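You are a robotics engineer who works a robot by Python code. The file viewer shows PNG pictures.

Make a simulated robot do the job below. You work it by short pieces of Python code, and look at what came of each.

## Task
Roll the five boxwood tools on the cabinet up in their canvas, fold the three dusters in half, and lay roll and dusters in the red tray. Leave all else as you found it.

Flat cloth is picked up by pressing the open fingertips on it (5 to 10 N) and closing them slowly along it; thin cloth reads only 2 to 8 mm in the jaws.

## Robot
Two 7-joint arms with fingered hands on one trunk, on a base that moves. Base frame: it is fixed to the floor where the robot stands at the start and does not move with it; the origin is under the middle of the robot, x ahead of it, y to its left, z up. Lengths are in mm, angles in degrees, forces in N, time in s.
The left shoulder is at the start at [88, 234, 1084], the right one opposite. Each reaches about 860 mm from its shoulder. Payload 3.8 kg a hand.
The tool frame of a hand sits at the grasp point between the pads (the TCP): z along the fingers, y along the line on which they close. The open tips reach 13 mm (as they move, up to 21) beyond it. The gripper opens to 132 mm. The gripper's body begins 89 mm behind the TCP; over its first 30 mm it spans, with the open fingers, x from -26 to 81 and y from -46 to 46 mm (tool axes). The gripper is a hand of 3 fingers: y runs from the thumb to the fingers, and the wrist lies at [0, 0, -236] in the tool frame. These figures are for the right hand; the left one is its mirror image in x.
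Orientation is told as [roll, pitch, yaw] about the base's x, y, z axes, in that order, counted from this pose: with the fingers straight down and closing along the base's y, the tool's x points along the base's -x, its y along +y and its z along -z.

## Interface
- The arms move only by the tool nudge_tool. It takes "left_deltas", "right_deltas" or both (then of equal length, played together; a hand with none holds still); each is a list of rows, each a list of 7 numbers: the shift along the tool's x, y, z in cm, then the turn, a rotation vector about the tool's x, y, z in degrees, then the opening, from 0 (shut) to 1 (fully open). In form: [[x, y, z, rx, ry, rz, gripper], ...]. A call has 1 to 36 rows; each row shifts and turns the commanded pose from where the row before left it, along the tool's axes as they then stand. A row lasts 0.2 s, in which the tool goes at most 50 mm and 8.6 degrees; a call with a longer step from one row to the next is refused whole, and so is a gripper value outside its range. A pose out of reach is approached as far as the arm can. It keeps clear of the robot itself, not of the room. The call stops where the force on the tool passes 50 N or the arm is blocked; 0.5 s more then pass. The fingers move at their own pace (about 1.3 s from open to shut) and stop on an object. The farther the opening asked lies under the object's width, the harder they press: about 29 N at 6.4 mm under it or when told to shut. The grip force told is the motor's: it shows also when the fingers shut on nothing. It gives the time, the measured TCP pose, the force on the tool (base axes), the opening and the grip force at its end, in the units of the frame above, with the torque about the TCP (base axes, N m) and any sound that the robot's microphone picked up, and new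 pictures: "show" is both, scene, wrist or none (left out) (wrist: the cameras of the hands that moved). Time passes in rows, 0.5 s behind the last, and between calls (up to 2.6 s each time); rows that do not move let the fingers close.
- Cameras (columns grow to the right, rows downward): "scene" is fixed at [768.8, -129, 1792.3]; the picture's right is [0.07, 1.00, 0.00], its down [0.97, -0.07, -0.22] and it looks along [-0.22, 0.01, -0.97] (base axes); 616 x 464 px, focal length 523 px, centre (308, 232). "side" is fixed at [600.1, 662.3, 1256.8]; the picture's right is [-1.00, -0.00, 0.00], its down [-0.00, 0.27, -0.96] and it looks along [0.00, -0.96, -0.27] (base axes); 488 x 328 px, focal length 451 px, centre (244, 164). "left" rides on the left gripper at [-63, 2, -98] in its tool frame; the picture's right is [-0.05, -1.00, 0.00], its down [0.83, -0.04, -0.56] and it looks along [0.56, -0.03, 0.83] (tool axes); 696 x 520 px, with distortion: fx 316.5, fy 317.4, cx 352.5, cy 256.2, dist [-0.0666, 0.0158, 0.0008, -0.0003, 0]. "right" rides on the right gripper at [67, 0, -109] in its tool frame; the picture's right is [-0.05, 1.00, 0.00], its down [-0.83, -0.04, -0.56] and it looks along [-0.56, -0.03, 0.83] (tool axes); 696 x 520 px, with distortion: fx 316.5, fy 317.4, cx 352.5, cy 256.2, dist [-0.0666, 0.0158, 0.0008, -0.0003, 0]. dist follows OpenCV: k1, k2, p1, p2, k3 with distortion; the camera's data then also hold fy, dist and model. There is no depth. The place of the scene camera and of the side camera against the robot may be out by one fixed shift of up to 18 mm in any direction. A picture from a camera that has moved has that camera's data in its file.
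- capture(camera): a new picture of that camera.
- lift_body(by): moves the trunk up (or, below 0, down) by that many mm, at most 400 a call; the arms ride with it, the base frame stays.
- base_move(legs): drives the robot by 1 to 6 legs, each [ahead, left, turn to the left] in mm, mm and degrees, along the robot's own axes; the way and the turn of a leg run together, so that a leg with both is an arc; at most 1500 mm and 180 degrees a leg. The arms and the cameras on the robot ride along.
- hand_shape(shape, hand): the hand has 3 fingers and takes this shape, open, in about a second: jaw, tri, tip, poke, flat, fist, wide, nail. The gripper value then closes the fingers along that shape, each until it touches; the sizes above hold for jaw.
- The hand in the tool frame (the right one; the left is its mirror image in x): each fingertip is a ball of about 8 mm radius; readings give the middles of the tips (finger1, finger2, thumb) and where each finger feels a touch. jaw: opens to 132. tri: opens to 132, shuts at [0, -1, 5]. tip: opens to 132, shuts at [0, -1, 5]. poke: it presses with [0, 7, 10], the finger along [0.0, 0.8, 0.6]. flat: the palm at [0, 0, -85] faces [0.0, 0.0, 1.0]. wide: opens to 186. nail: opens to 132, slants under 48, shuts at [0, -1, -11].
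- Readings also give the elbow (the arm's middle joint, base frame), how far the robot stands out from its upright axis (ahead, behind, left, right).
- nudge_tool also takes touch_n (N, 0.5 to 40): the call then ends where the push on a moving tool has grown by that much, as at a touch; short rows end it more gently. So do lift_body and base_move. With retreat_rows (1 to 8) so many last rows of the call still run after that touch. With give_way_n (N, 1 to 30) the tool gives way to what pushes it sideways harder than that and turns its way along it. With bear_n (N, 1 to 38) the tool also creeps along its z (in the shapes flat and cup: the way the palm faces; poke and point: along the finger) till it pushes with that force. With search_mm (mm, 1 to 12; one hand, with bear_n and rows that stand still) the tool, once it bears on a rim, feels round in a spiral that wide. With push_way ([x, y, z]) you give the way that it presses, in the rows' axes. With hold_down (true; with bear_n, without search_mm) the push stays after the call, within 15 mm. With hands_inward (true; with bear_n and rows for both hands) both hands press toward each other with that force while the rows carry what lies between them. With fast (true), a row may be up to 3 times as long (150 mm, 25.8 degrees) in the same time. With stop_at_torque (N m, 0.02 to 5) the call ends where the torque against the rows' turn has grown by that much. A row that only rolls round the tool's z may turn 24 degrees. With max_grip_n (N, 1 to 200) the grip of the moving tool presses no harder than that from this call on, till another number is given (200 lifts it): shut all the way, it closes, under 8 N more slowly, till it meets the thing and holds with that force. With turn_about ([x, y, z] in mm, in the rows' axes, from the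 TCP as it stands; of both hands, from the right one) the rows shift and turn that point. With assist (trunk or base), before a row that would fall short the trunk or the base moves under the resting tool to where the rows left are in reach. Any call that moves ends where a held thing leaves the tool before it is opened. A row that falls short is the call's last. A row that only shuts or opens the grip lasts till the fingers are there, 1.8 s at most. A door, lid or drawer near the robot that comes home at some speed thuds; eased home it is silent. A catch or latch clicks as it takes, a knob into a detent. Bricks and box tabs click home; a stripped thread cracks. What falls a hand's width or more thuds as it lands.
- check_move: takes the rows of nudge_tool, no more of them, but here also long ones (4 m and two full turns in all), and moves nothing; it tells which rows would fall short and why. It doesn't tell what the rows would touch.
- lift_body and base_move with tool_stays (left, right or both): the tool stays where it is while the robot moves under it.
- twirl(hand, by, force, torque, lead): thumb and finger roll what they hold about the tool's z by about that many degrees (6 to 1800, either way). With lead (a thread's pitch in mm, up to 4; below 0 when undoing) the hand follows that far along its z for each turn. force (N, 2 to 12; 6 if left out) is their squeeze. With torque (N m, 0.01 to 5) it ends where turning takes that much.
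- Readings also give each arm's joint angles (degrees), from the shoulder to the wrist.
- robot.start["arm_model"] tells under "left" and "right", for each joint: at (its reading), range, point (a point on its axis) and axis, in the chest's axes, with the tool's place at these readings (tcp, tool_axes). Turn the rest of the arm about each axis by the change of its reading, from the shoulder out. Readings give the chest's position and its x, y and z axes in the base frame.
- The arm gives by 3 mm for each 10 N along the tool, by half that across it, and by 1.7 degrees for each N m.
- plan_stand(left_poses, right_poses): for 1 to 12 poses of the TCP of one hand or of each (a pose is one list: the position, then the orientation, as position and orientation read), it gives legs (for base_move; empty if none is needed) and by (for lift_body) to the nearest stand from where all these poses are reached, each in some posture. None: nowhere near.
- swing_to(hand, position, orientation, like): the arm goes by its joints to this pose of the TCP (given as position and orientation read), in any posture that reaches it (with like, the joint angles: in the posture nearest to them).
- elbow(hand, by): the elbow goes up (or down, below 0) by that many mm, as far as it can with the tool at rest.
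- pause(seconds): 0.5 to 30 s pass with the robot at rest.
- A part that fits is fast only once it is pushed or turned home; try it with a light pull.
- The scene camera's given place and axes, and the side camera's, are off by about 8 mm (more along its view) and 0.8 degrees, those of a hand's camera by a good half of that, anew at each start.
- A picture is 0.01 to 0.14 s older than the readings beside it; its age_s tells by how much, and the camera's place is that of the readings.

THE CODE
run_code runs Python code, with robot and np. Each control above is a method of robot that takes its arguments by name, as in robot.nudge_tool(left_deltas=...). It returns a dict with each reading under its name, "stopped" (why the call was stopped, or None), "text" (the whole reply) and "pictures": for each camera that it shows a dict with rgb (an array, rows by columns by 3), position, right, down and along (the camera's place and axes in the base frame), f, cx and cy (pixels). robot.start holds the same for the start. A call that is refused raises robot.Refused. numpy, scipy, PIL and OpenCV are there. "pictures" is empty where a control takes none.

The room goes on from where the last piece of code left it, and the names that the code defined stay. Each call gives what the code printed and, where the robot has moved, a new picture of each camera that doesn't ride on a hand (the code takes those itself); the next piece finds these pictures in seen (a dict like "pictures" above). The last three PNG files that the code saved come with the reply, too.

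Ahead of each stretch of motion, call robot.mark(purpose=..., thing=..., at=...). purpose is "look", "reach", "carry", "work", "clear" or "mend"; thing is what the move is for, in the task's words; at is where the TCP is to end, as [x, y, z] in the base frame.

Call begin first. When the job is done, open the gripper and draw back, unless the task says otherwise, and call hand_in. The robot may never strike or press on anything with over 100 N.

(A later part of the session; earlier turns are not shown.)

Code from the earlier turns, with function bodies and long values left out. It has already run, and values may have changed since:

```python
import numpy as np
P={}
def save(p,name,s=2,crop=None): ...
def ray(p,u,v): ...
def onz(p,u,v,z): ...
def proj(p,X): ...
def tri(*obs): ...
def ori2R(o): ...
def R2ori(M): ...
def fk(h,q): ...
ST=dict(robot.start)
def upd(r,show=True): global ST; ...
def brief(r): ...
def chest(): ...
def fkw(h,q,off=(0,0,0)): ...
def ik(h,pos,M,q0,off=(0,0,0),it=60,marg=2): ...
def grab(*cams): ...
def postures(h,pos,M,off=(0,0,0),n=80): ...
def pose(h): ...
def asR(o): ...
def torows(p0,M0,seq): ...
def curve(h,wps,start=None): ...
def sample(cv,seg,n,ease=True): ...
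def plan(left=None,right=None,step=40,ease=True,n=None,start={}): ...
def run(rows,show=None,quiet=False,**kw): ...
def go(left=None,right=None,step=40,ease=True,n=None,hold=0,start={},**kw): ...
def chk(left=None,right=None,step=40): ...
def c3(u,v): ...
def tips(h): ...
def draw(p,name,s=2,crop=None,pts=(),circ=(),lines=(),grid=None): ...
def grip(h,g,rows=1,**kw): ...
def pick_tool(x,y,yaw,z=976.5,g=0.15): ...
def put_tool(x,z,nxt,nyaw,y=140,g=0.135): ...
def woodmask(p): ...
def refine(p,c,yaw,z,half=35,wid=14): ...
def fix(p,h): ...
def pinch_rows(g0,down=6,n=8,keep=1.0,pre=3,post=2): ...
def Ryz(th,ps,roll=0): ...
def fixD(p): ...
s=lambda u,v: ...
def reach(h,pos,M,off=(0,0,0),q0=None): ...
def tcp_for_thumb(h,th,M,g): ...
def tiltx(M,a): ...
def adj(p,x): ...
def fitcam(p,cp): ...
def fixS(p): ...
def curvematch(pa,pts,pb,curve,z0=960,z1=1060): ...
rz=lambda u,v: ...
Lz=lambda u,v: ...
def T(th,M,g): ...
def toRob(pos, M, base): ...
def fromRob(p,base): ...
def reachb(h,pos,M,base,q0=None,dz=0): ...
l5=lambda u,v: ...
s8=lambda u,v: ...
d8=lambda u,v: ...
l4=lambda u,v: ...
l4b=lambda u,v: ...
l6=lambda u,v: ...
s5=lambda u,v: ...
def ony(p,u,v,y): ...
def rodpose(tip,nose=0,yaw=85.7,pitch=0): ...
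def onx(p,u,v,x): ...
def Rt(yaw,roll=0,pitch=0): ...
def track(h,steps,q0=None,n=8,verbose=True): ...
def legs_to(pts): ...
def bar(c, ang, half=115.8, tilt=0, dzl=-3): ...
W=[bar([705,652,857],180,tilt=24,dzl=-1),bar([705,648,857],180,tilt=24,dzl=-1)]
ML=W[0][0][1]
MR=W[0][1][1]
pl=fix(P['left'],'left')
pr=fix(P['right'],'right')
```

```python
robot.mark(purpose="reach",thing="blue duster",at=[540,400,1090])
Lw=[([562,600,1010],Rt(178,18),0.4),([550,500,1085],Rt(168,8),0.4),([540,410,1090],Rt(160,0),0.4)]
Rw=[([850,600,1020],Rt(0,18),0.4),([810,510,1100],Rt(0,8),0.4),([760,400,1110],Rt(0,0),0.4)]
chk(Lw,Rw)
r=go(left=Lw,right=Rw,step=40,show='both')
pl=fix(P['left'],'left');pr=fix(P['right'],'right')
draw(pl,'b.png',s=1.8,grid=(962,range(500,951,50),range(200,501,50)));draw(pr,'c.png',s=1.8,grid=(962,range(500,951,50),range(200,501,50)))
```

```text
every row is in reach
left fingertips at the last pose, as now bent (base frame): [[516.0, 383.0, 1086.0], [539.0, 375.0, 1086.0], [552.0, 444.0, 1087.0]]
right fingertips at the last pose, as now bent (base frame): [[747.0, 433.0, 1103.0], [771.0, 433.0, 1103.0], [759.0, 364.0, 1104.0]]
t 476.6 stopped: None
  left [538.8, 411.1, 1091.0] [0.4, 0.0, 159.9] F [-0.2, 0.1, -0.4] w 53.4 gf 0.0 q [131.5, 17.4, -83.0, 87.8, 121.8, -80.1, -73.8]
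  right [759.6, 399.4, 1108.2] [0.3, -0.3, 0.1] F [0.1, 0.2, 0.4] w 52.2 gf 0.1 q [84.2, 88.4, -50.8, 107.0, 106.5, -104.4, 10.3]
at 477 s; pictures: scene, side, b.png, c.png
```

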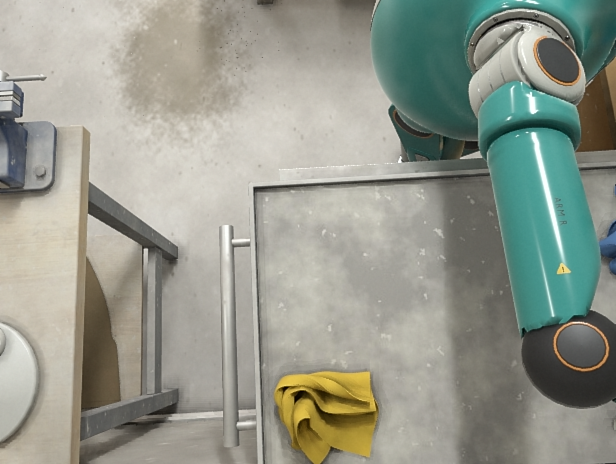

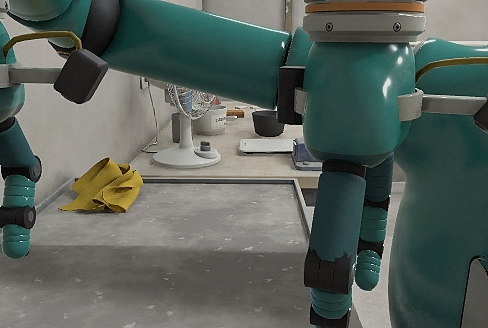

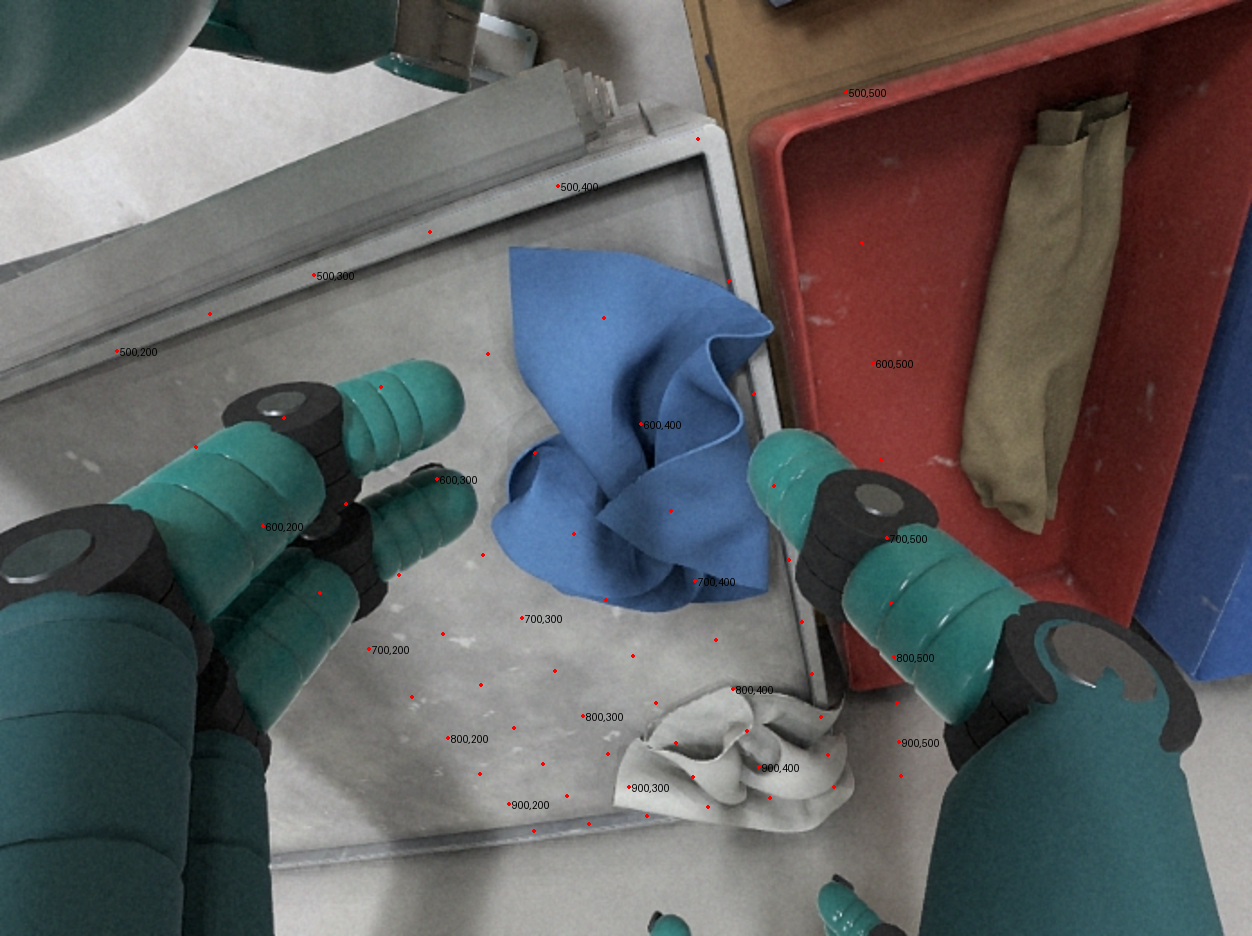

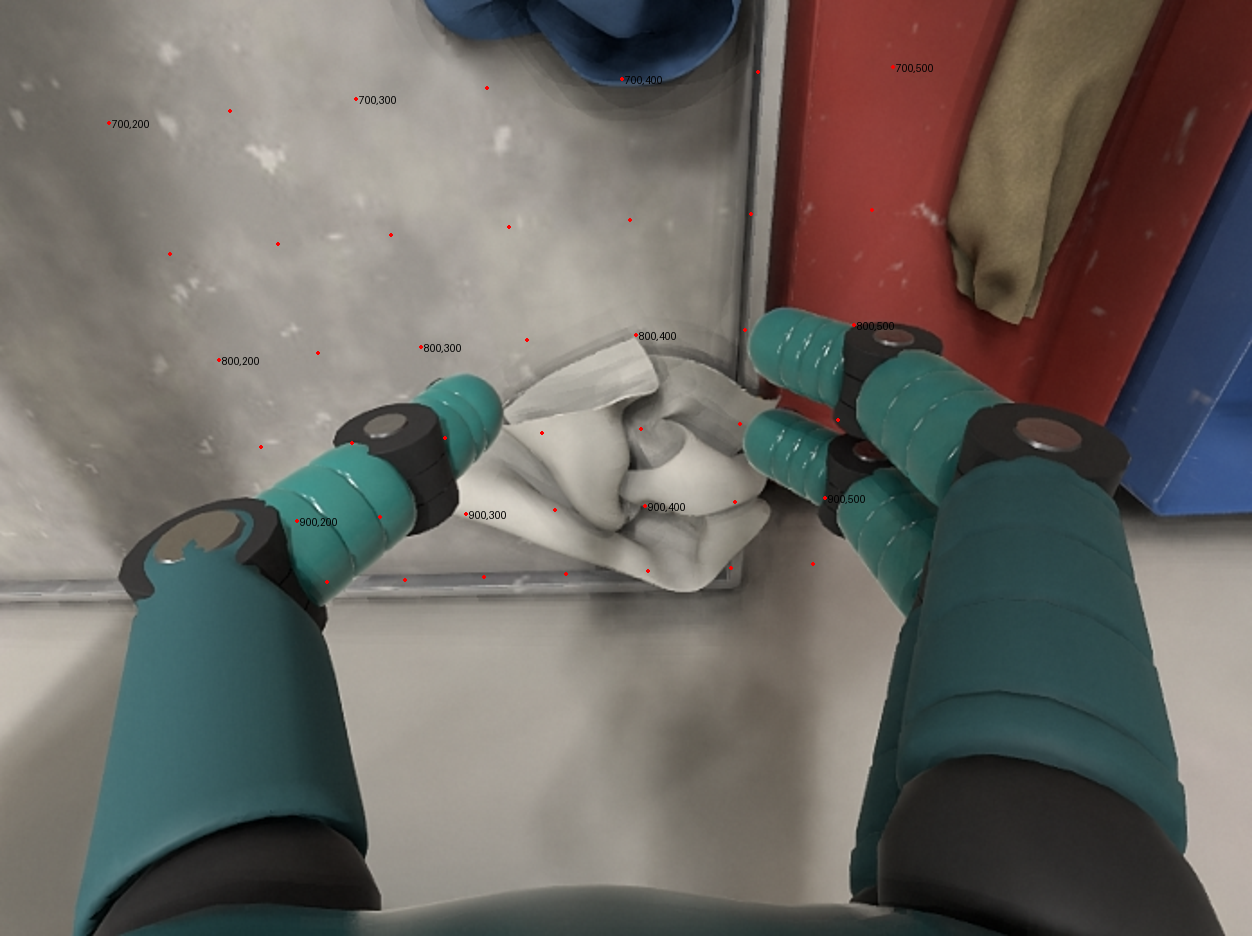

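```python
save(P['left'],'b.png',s=5.5,crop=(255,125,450,350))
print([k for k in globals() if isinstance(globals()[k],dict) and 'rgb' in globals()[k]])
PB1=pl
for uv in [(510,247),(775,327),(598,518),(767,590)]:
    print(uv,[onz(pl,uv[0]/1.8,uv[1]/1.8,z).round().tolist() for z in (960,980,1000,1020)])
```

```text
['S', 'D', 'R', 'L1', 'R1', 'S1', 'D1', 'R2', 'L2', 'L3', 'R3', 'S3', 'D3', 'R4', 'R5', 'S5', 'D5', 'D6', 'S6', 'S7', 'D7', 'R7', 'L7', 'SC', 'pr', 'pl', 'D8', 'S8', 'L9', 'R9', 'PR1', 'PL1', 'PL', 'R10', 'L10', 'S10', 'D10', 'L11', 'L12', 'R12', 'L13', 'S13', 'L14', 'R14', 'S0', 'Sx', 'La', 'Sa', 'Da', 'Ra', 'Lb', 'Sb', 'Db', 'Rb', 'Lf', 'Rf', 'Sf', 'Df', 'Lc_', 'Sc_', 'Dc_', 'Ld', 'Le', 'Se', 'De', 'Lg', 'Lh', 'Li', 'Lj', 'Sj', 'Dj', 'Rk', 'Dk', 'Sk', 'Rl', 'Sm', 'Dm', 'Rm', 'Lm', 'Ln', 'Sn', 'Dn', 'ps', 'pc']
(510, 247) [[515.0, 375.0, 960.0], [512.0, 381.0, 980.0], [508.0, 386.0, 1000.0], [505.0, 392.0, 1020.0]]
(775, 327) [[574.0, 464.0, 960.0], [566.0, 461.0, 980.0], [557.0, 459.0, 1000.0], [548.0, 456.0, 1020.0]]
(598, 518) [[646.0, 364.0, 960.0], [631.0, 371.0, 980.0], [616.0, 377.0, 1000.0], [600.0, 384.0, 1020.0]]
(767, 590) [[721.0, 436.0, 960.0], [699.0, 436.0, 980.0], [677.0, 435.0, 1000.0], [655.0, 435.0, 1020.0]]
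at 477 s; pictures: b.png
```

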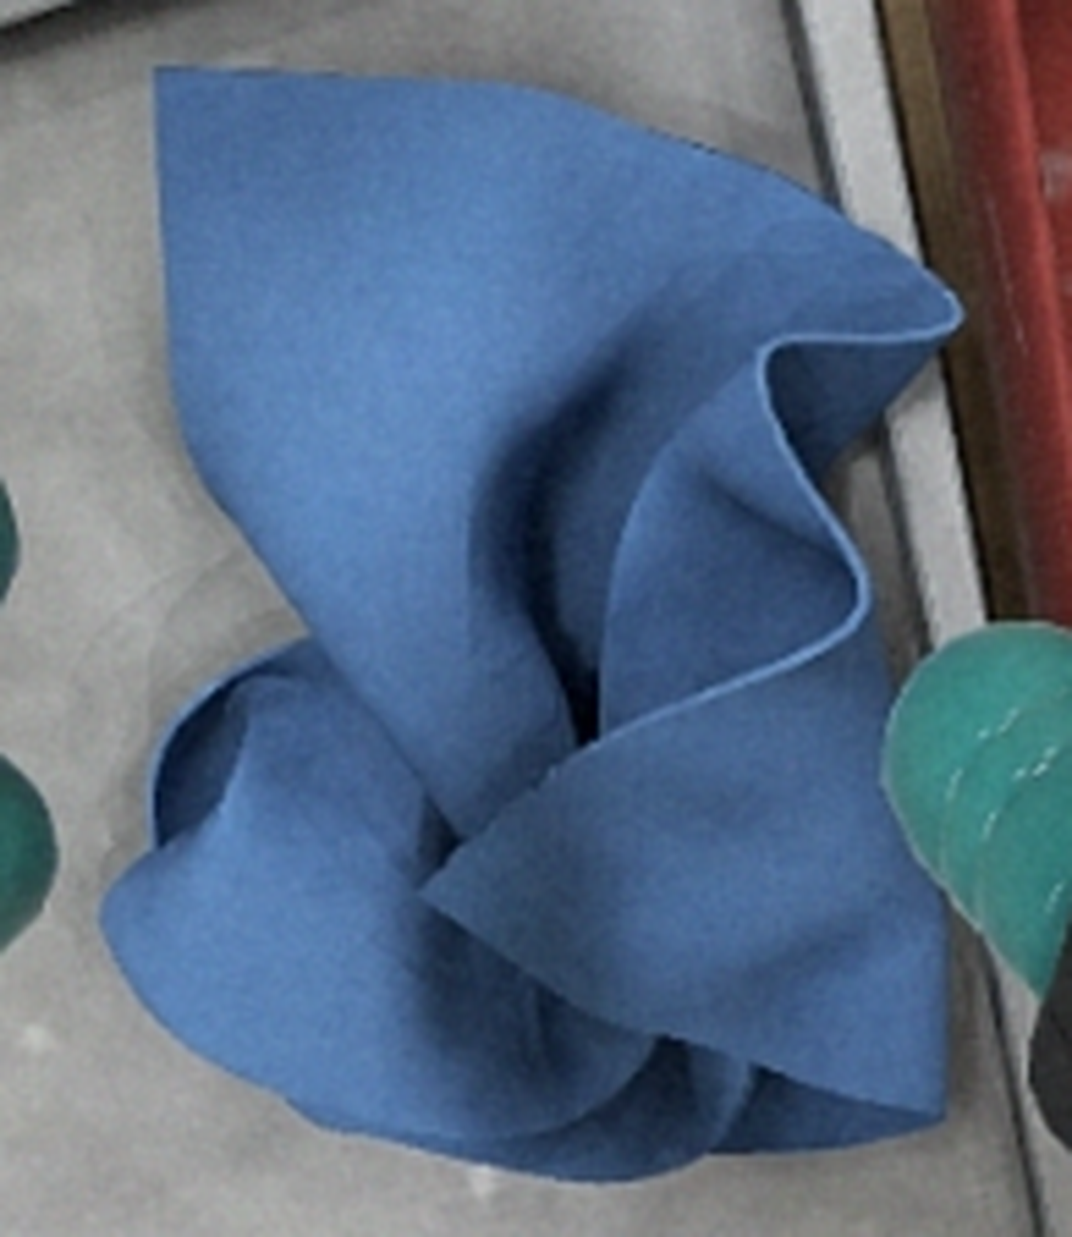

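```python
def camat(h,pos,M):
    p0,M0=pose(h);c=fix(P[h],h);q=dict(c);T=M@M0.T
    q['position']=np.array(pos)+T@(np.array(c['position'])-p0)
    for k in('right','down','along'):q[k]=T@np.array(c[k])
    return q
pro=camat('right',[701.8,451.1,1099.4],ori2R([-0.3,0.1,-29.6]))
print('B',tri((pl,255+422/5.5-.5,125+892/5.5-.5),(pro,305/1.8,196/1.8)))
print(onz(pro,320/1.8,10/1.8,1000),onz(pro,412/1.8,232/1.8,1000))
draw(pl,'b.png',s=4,crop=(255,125,450,350),pts=[[616,377,1000]])
```

```text
B (array([618.8, 373.9, 995.4]), [1.5, 1.5])
[ 587.98335958  417.88395268 1000.        ] [ 648.4159334   396.79752508 1000.        ]
at 477 s; pictures: b.png
```

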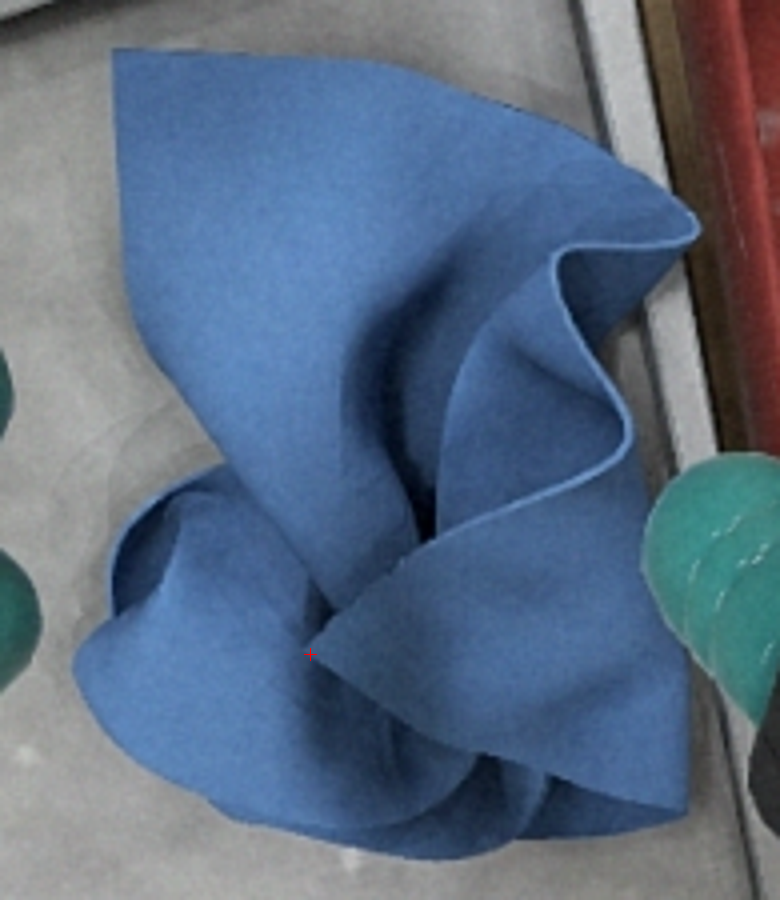

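```python
robot.mark(purpose="reach",thing="blue duster (top corner)",at=[620,385,1060])
Lw=[([470,420,1060],Rt(175,0),0.35)]
Rw=[([690,392,1095],Rt(-8,0),0.33),([624,385,1060],Rt(-12,0),0.28)]
chk(Lw,Rw)
r=go(left=Lw,right=Rw,step=35,show='wrist')
pl=fix(P['left'],'left');pr=fix(P['right'],'right')
draw(pl,'b.png',s=1.8,pts=[[619,374,995]]);draw(pr,'c.png',s=1.8,pts=[[619,374,995]])
```

```text
every row is in reach
left fingertips at the last pose, as now bent (base frame): [[456.0, 387.0, 1055.0], [479.0, 385.0, 1055.0], [474.0, 455.0, 1056.0]]
right fingertips at the last pose, as now bent (base frame): [[619.0, 420.0, 1055.0], [642.0, 415.0, 1055.0], [616.0, 350.0, 1057.0]]
t 478.3 stopped: None
  left [470.4, 419.8, 1059.7] [-0.1, 0.4, 174.8] F [-0.1, -0.1, -0.8] w 47.1 gf 0.0 q [131.9, 27.1, -87.2, 108.0, 120.0, -70.9, -51.8]
  right [623.1, 384.7, 1059.9] [-0.1, 0.1, -11.9] F [0.2, 0.4, 0.4] w 35.2 gf 0.1 q [84.4, 83.4, -51.3, 131.9, 109.5, -96.8, 50.7]
at 478 s; pictures: scene, side, b.png, c.png
```

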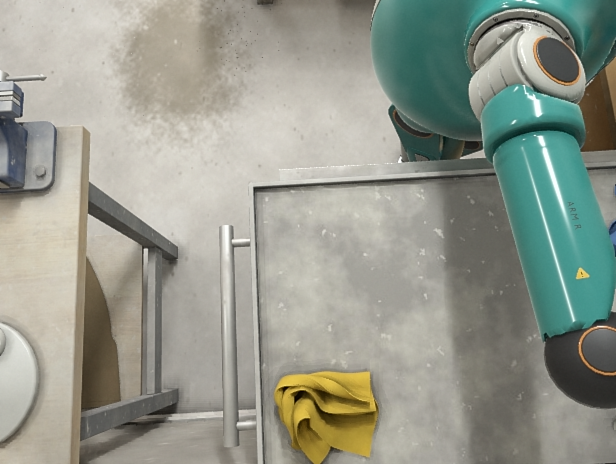

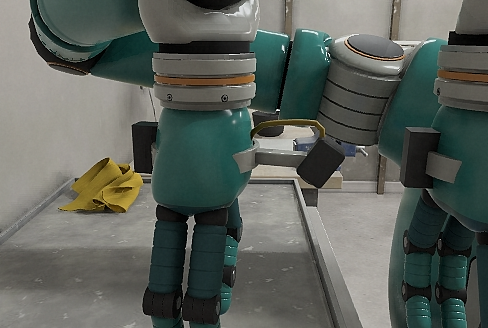

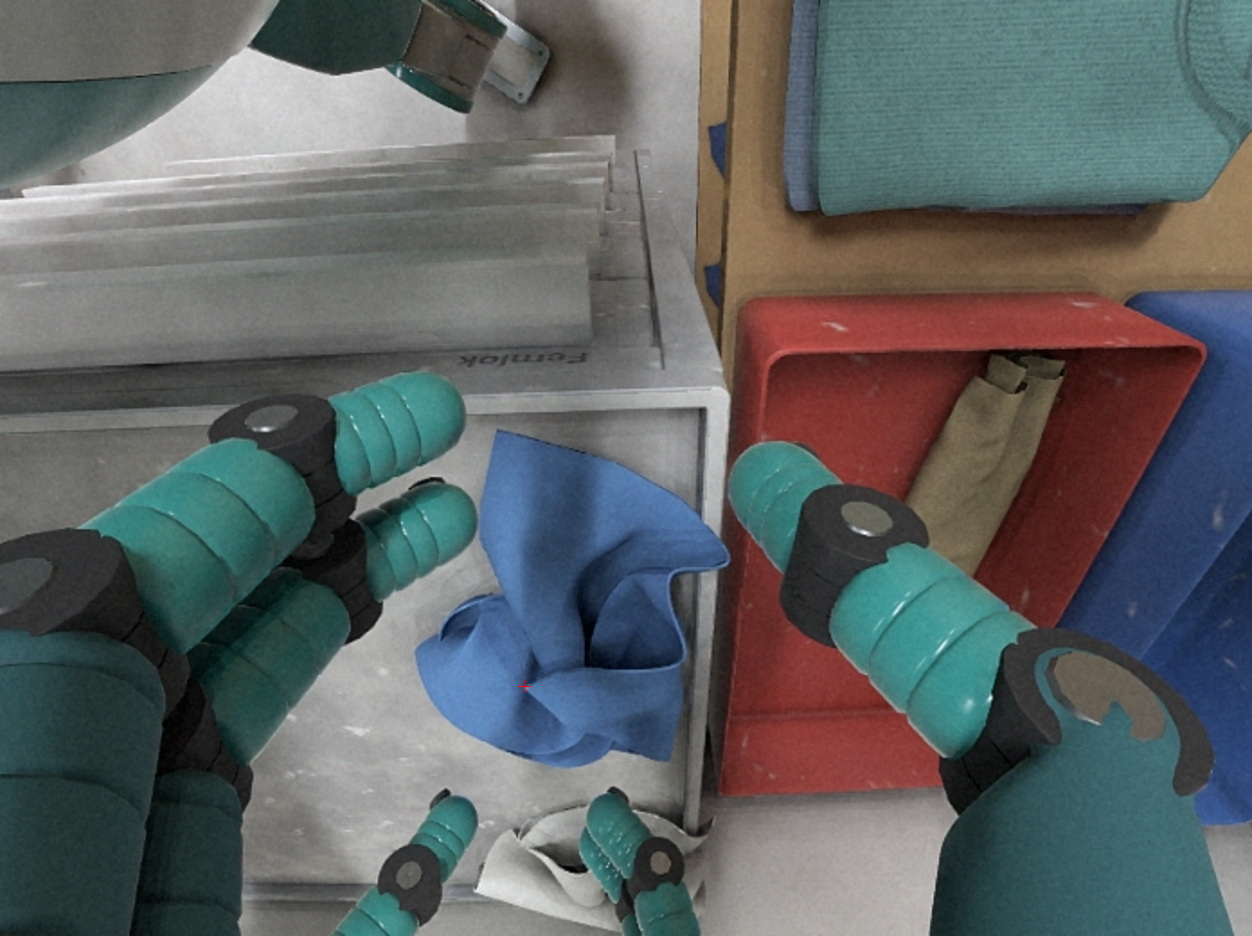

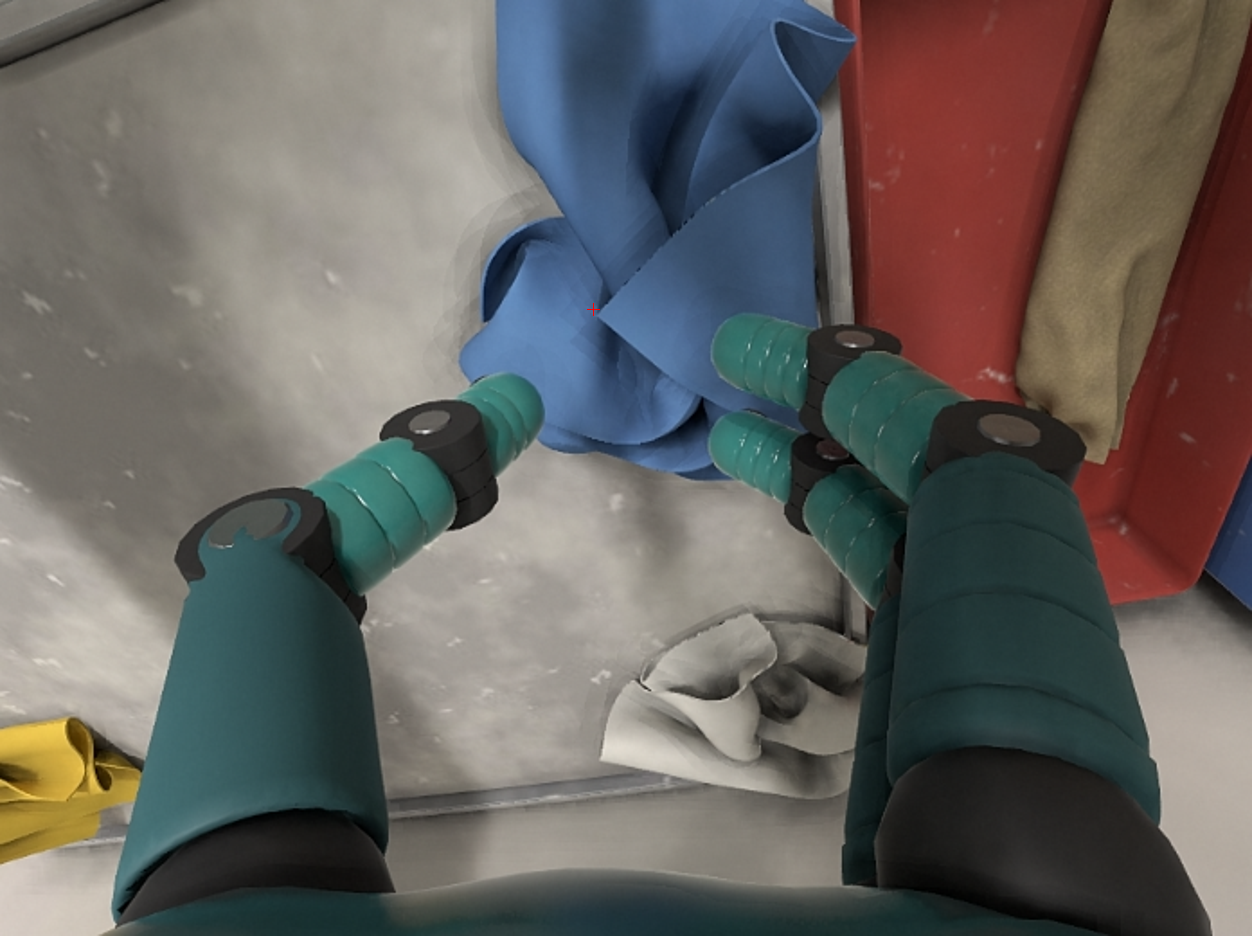

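```python
S_=lambda L,s=1.8:[(u/s-.5+.5/s,v/s-.5+.5/s) for u,v in L]
print('B',tri((pl,*S_([(526,683)])[0]),(pr,*S_([(598,316)])[0]),(PB1,255+422/5.5-.5,125+892/5.5-.5)))
e1R=S_([(598,316),(630,280),(670,238),(720,197),(770,168),(812,140),(818,118),(795,80),(773,25),(810,30),(855,40)])
e1L=S_([(526,683),(560,673),(590,668),(640,668),(680,665),(684,650),(675,615),(668,575),(700,570),(727,565)])
_=curvematch(pr,e1R,pl,e1L,955,1050)
print()
e2R=S_([(630,344),(665,372),(700,396)])
e2L=S_([(526,683),(545,708),(570,728),(600,737),(640,750),(668,760)])
_=curvematch(pr,e2R,pl,e2L,955,1050)
print('A',tri((pl,*S_([(497,431)])[0]),(PB1,*S_([(510,247)])[0])))
save(P['left'],'b.png',s=6,crop=(220,290,420,440));save(P['right'],'c.png',s=5,crop=(245,60,470,275))
```

```text
B (array([622.5, 373.8, 990.8]), [0.5, 0.5, 0.8])
[332. 175.] [623. 374. 990.] 0.4
[350. 155.] [614. 387. 994.] 0.2
[372. 132.] [604. 401. 998.] 0.2
[400. 109.] [ 596.  416. 1004.] 0.1
[428.  93.] [600. 438. 957.] 0.2
[451.  78.] [ 589.  441. 1003.] 0.0
[454.  65.] [589. 454. 960.] 0.3
[441.  44.] [ 575.  439. 1002.] 0.3
[429.  14.] [562. 438. 988.] 0.2
[450.  16.] [ 566.  439. 1018.] 0.0
[475.  22.] [571. 461. 977.] 2.1

[350. 191.] [632. 382. 998.] 0.2
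[369. 206.] [ 643.  390. 1000.] 0.2
[389. 220.] [655. 399. 996.] 0.0
A (array([514.6, 374.7, 959.4]), [0.3, 0.3])
at 478 s; pictures: b.png, c.png
```

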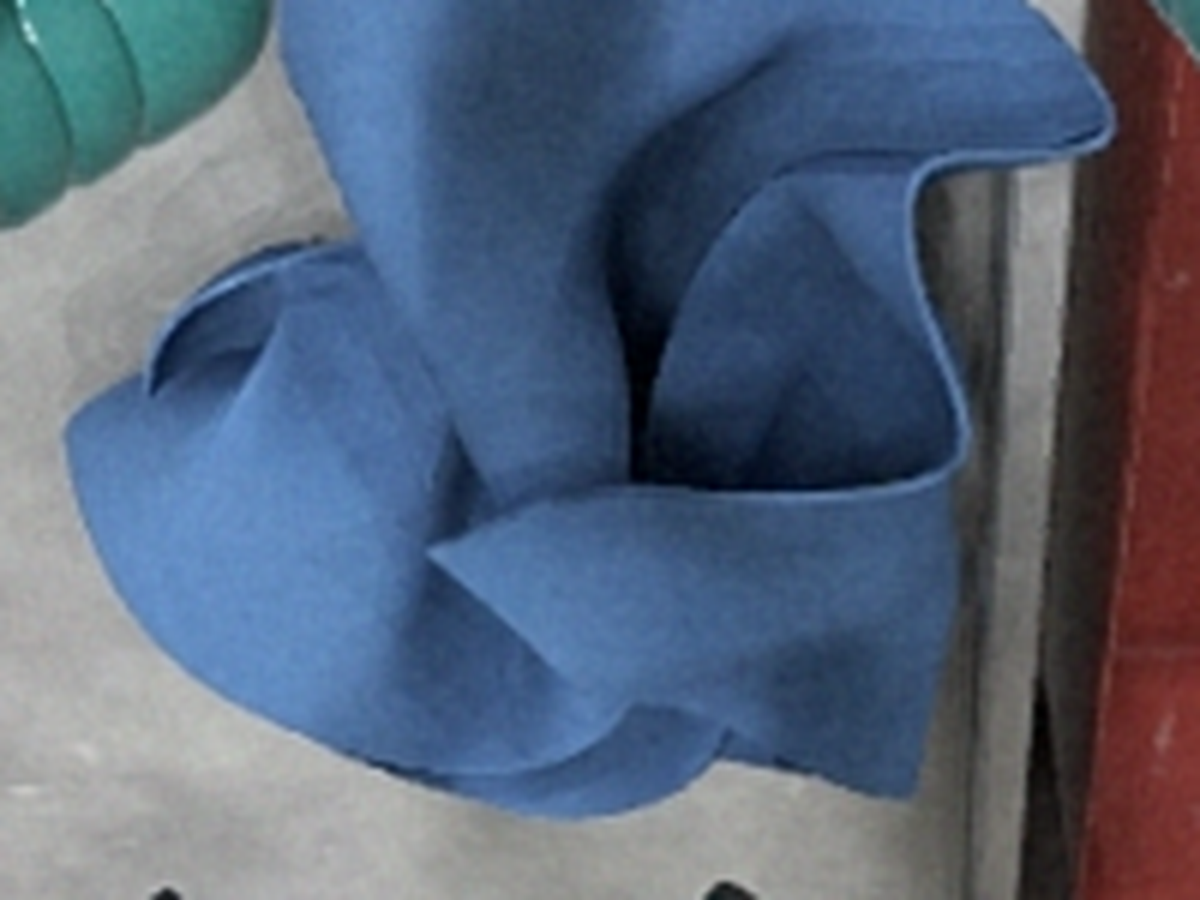

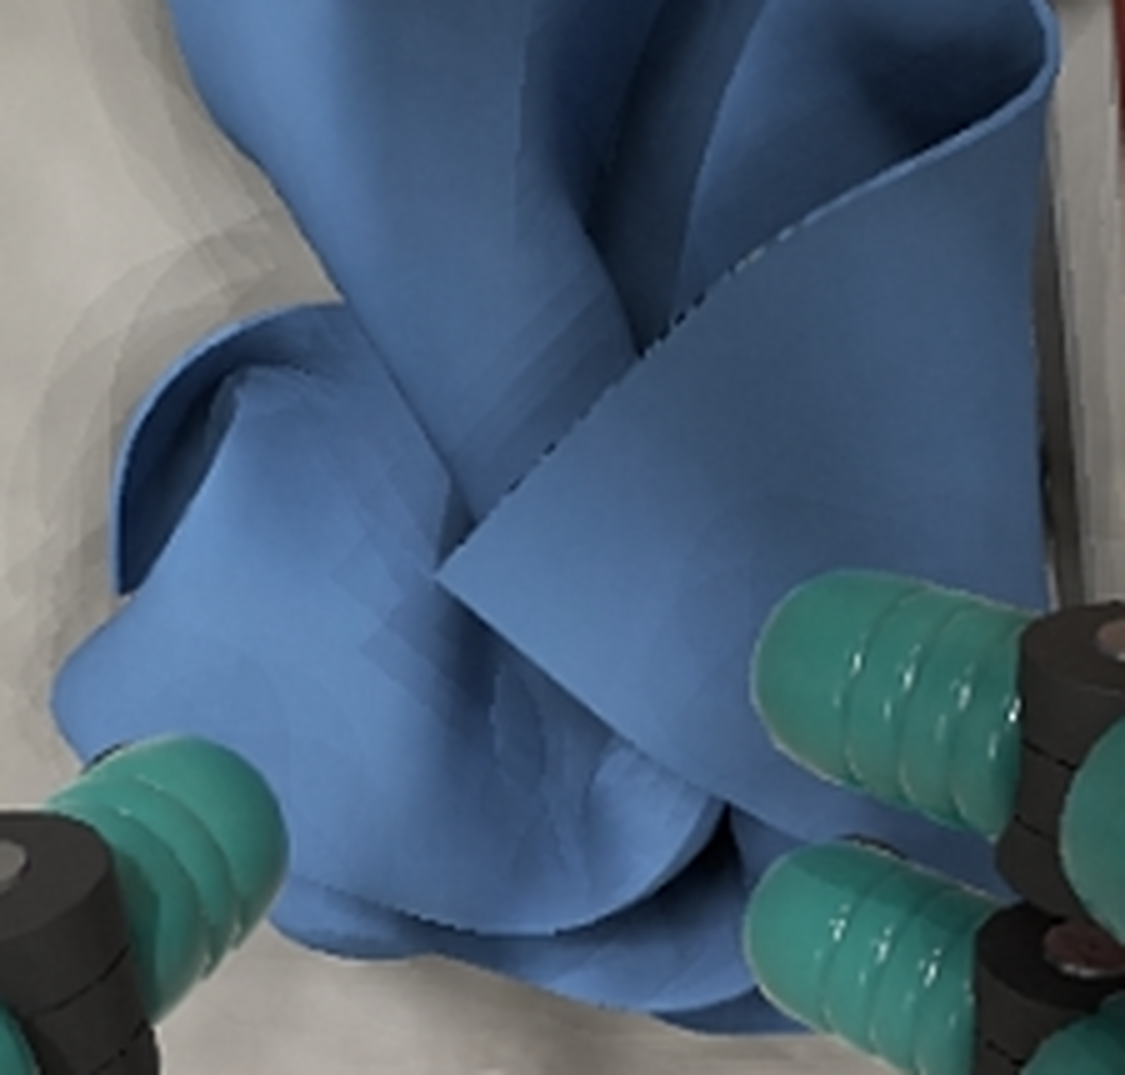

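```python
robot.mark(purpose="reach",thing="blue duster (top corner)",at=[624,386,993])
MR=Rt(-6,6)
r=go(right=[([624,385,1020],MR,0.2),([624,385.5,993],MR,0.2)],step=16,show='wrist')
grab('left');print(tips('right').round())
save(P['left'],'b.png',s=6,crop=(220,310,420,470));save(P['right'],'c.png',s=4,crop=(210,90,510,340))
```

```text
t 479.9 stopped: None
  left [470.6, 419.8, 1059.9] [-0.1, 0.4, 174.7] F [-0.3, 0.1, -0.6] w 47.1 gf 0.0 q [131.9, 27.1, -87.2, 107.9, 120.0, -71.0, -51.8]
  right [624.7, 385.2, 993.8] [5.7, 0.6, -6.1] F [0.1, 0.1, 0.6] w 26.2 gf 0.0 q [74.7, 87.0, -54.7, 139.0, 96.4, -83.9, 45.0]
[[615. 408. 989.]
 [639. 405. 990.]
 [622. 362. 987.]]
at 480 s; pictures: scene, side, b.png, c.png
```

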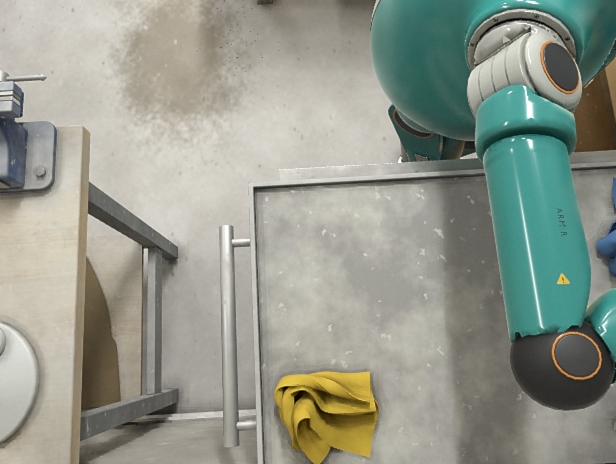

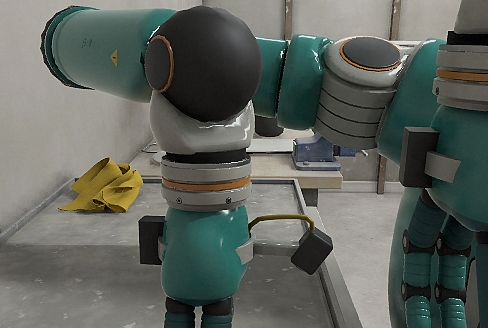

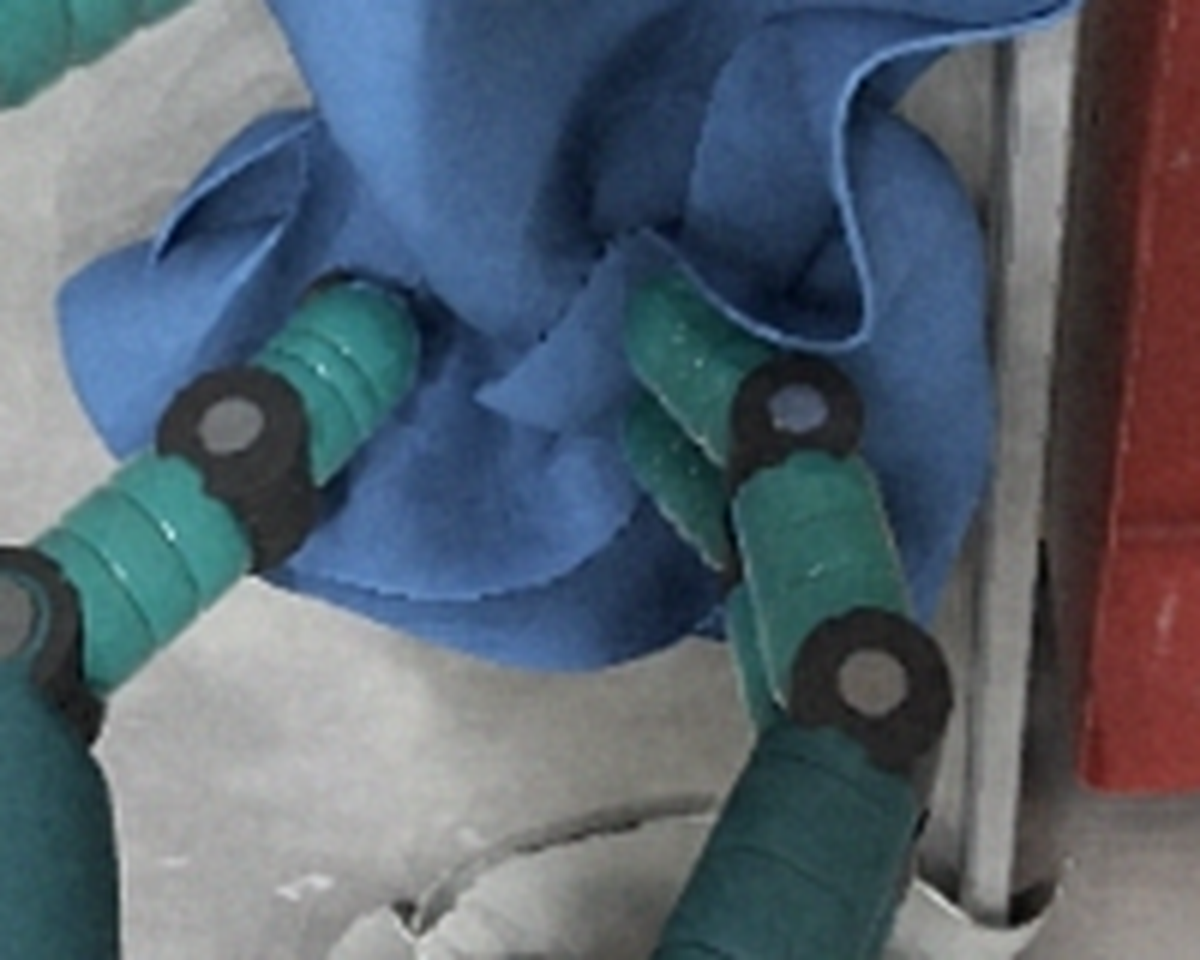

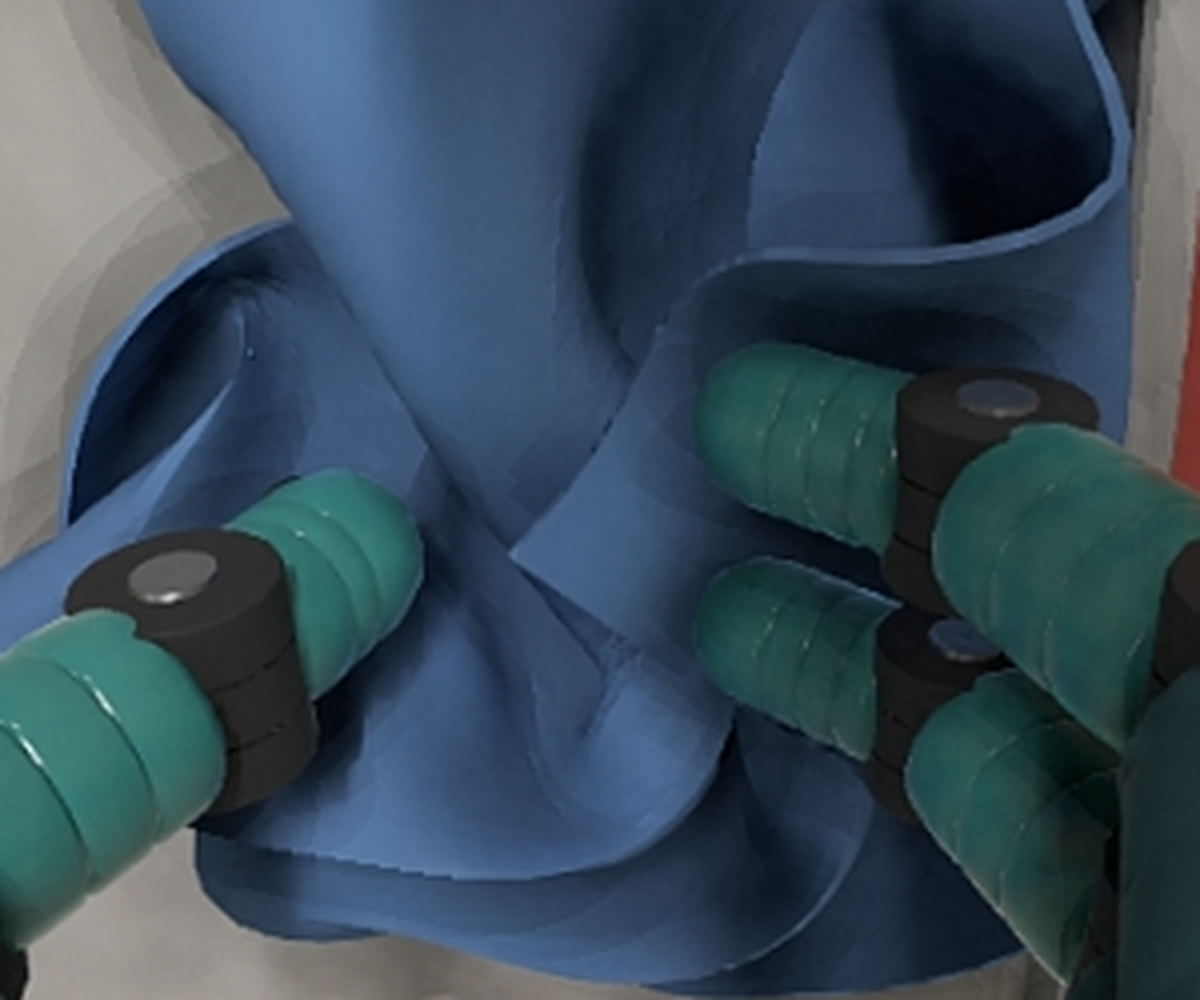

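```python
robot.mark(purpose="reach",thing="blue duster (top corner)",at=[624,389,994])
rows=[[0,0.08,0,0,0,0,g] for g in (0.16,0.12,0.08,0.04,0)]+[[0,0,0,0,0,0,0]]
r=run({'right':rows},max_grip_n=12)
robot.mark(purpose="work",thing="blue duster (draw it open)",at=[660,390,1060])
r=go(right=[([628,392,1025],Rt(-5,4),0),([660,390,1060],Rt(-3,0),0)],step=18,show='wrist')
grab('left')
save(P['left'],'b.png',s=3.5,crop=(180,200,500,500));save(P['right'],'c.png',s=1.8)
```

```text
t 482.1 stopped: None
  left [470.6, 419.8, 1059.8] [-0.1, 0.3, 174.7] F [-0.3, -0.1, -0.7] w 47.1 gf 0.1 q [131.9, 27.1, -87.2, 107.9, 120.0, -71.0, -51.8]
  right [625.0, 389.3, 993.9] [5.7, 0.6, -6.1] F [0.3, 0.0, 0.7] w 5.3 gf 12.1 q [75.0, 86.2, -54.8, 138.3, 96.2, -84.4, 45.1]
t 483.7 stopped: None
  left [470.6, 419.8, 1059.8] [-0.1, 0.3, 174.7] F [-0.1, -0.1, -0.7] w 47.1 gf 0.1 q [131.9, 27.1, -87.2, 107.9, 120.0, -71.0, -51.8]
  right [660.0, 389.5, 1060.5] [0.0, -0.2, -2.9] F [0.1, 0.2, 0.1] w 3.2 gf 12.1 q [82.3, 86.2, -51.3, 126.9, 107.8, -97.2, 33.6]
at 484 s; pictures: scene, side, b.png, c.png
```

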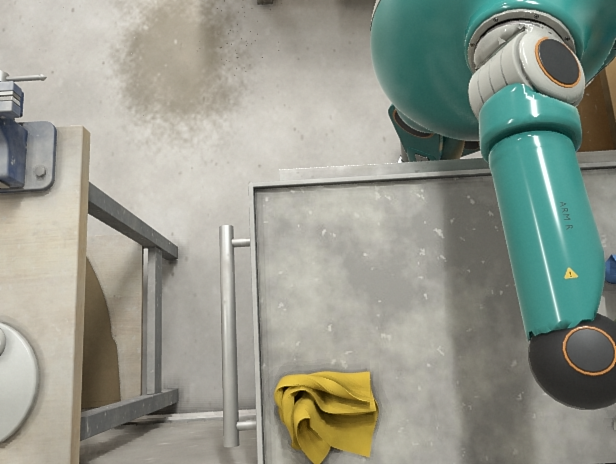

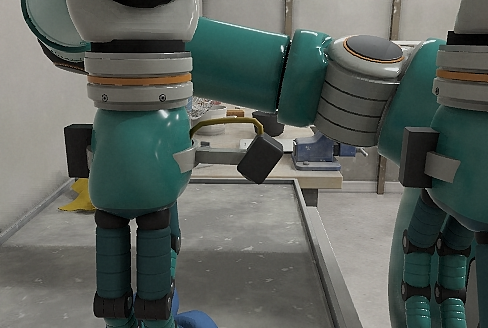

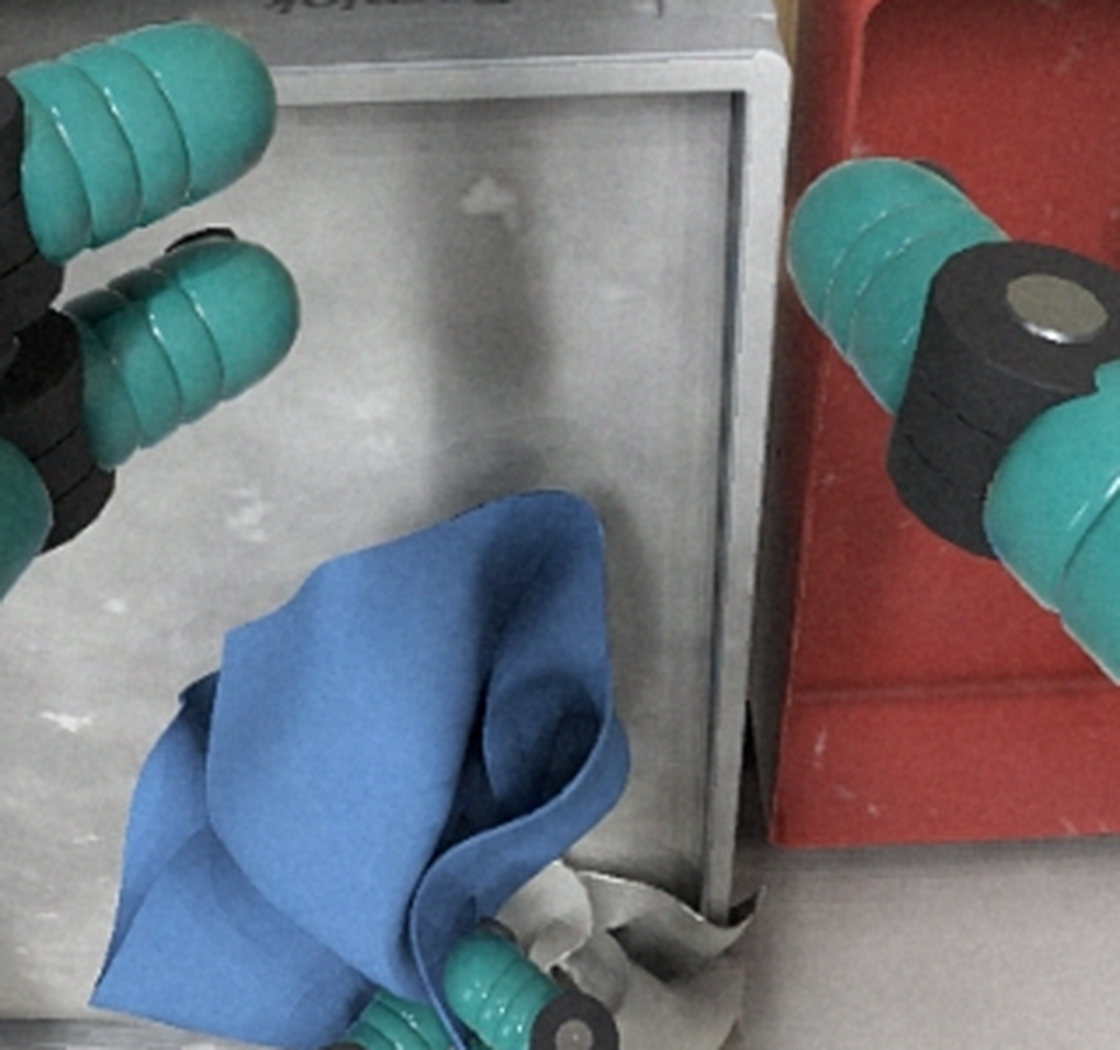

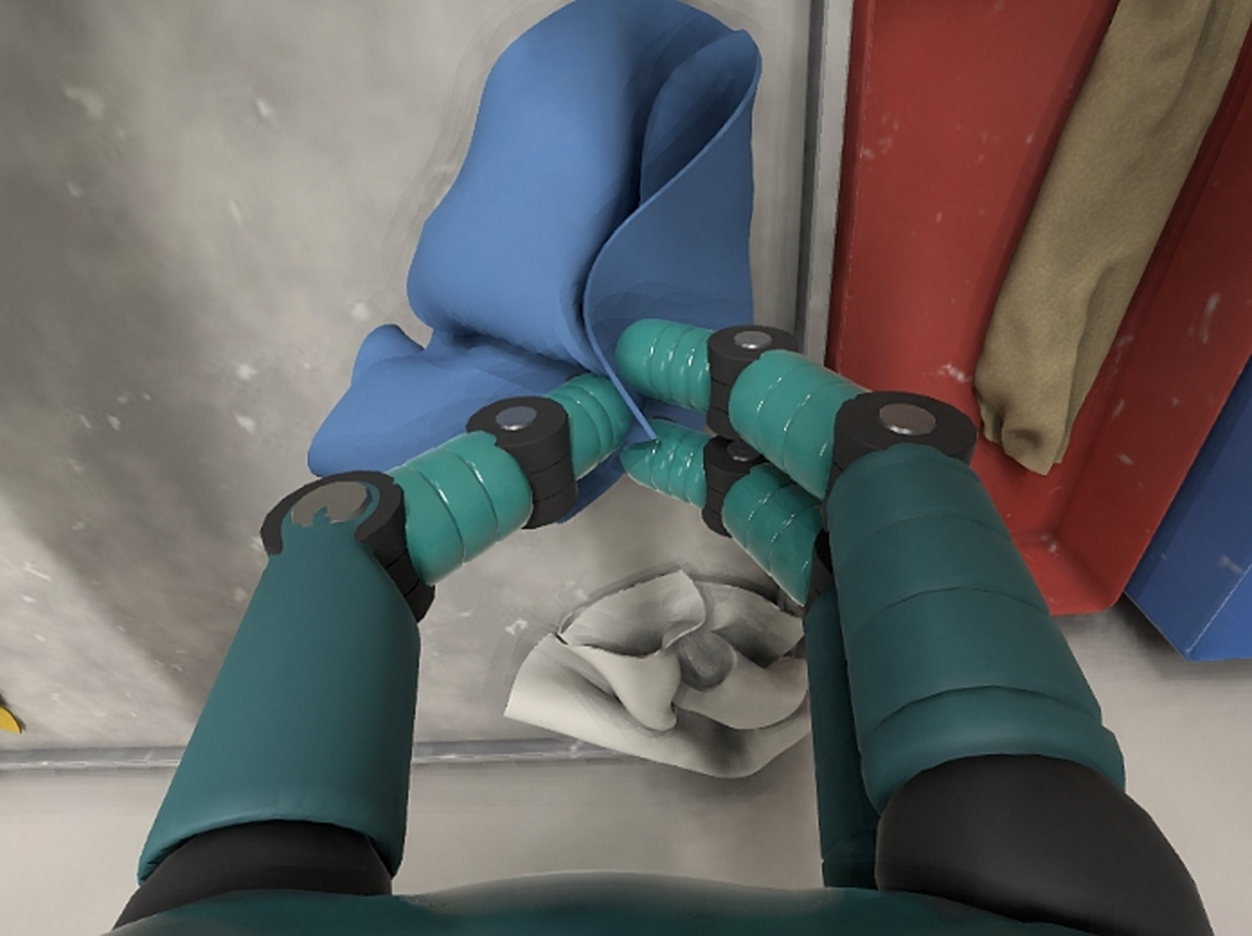

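```python
pl=fix(P['left'],'left');pr=fix(P['right'],'right')
draw(pl,'b.png',s=5,crop=(180,320,420,520));draw(pr,'c.png',s=6,crop=(250,130,450,310))
print(ST['right_touch'] if 'right_touch' in ST else None)
print(r['text'])
```

```text
[None, [-10.8, 7.4, 13.3], None]
time: 483.7
left_position: [470.6, 419.8, 1059.8]
left_orientation: [-0.1, 0.3, 174.7]
left_contact_force: [-0.1, -0.1, -0.7]
left_torque: [0.0, -0.02, 0.01]
left_grip_width: 47.1
left_finger_force: 0.1
left_shape: jaw
left_fingertips: [[-12.0, 31.2, 5.5], [12.8, 30.5, 4.6], [0.0, -31.8, 4.3]]
left_joint angles: [131.9, 27.1, -87.2, 107.9, 120.0, -71.0, -51.8]
left_elbow: [243.1, 598.1, 1378.0]
right_position: [660.0, 389.5, 1060.5]
right_orientation: [0.0, -0.2, -2.9]
right_contact_force: [0.1, 0.2, 0.1]
right_torque: [-0.04, 0.01, -0.01]
right_grip_width: 3.2
right_finger_force: 12.1
right_shape: jaw
right_fingertips: [[11.8, 6.7, 3.9], [-12.4, 5.6, 4.5], [-0.2, -6.6, 1.7]]
right_joint angles: [82.3, 86.2, -51.3, 126.9, 107.8, -97.2, 33.6]
right_elbow: [784.9, 121.8, 1251.0]
right joints allow a turn about the tool's z of: [140.0, -210.0]
trunk travel left (down, up): [-474.0, 8.0]
robot x, y, heading: [249.3, 240.6, 58.2]
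stands out: [400.0, 280.0, 300.0, 580.0]
chest position: [244.3, 232.0, 1177.4]
chest axes: [[0.5211, 0.8384, -0.1598], [-0.8493, 0.5279, 0.0], [0.0843, 0.1357, 0.9872]]
at 484 s; pictures: b.png, c.png
```

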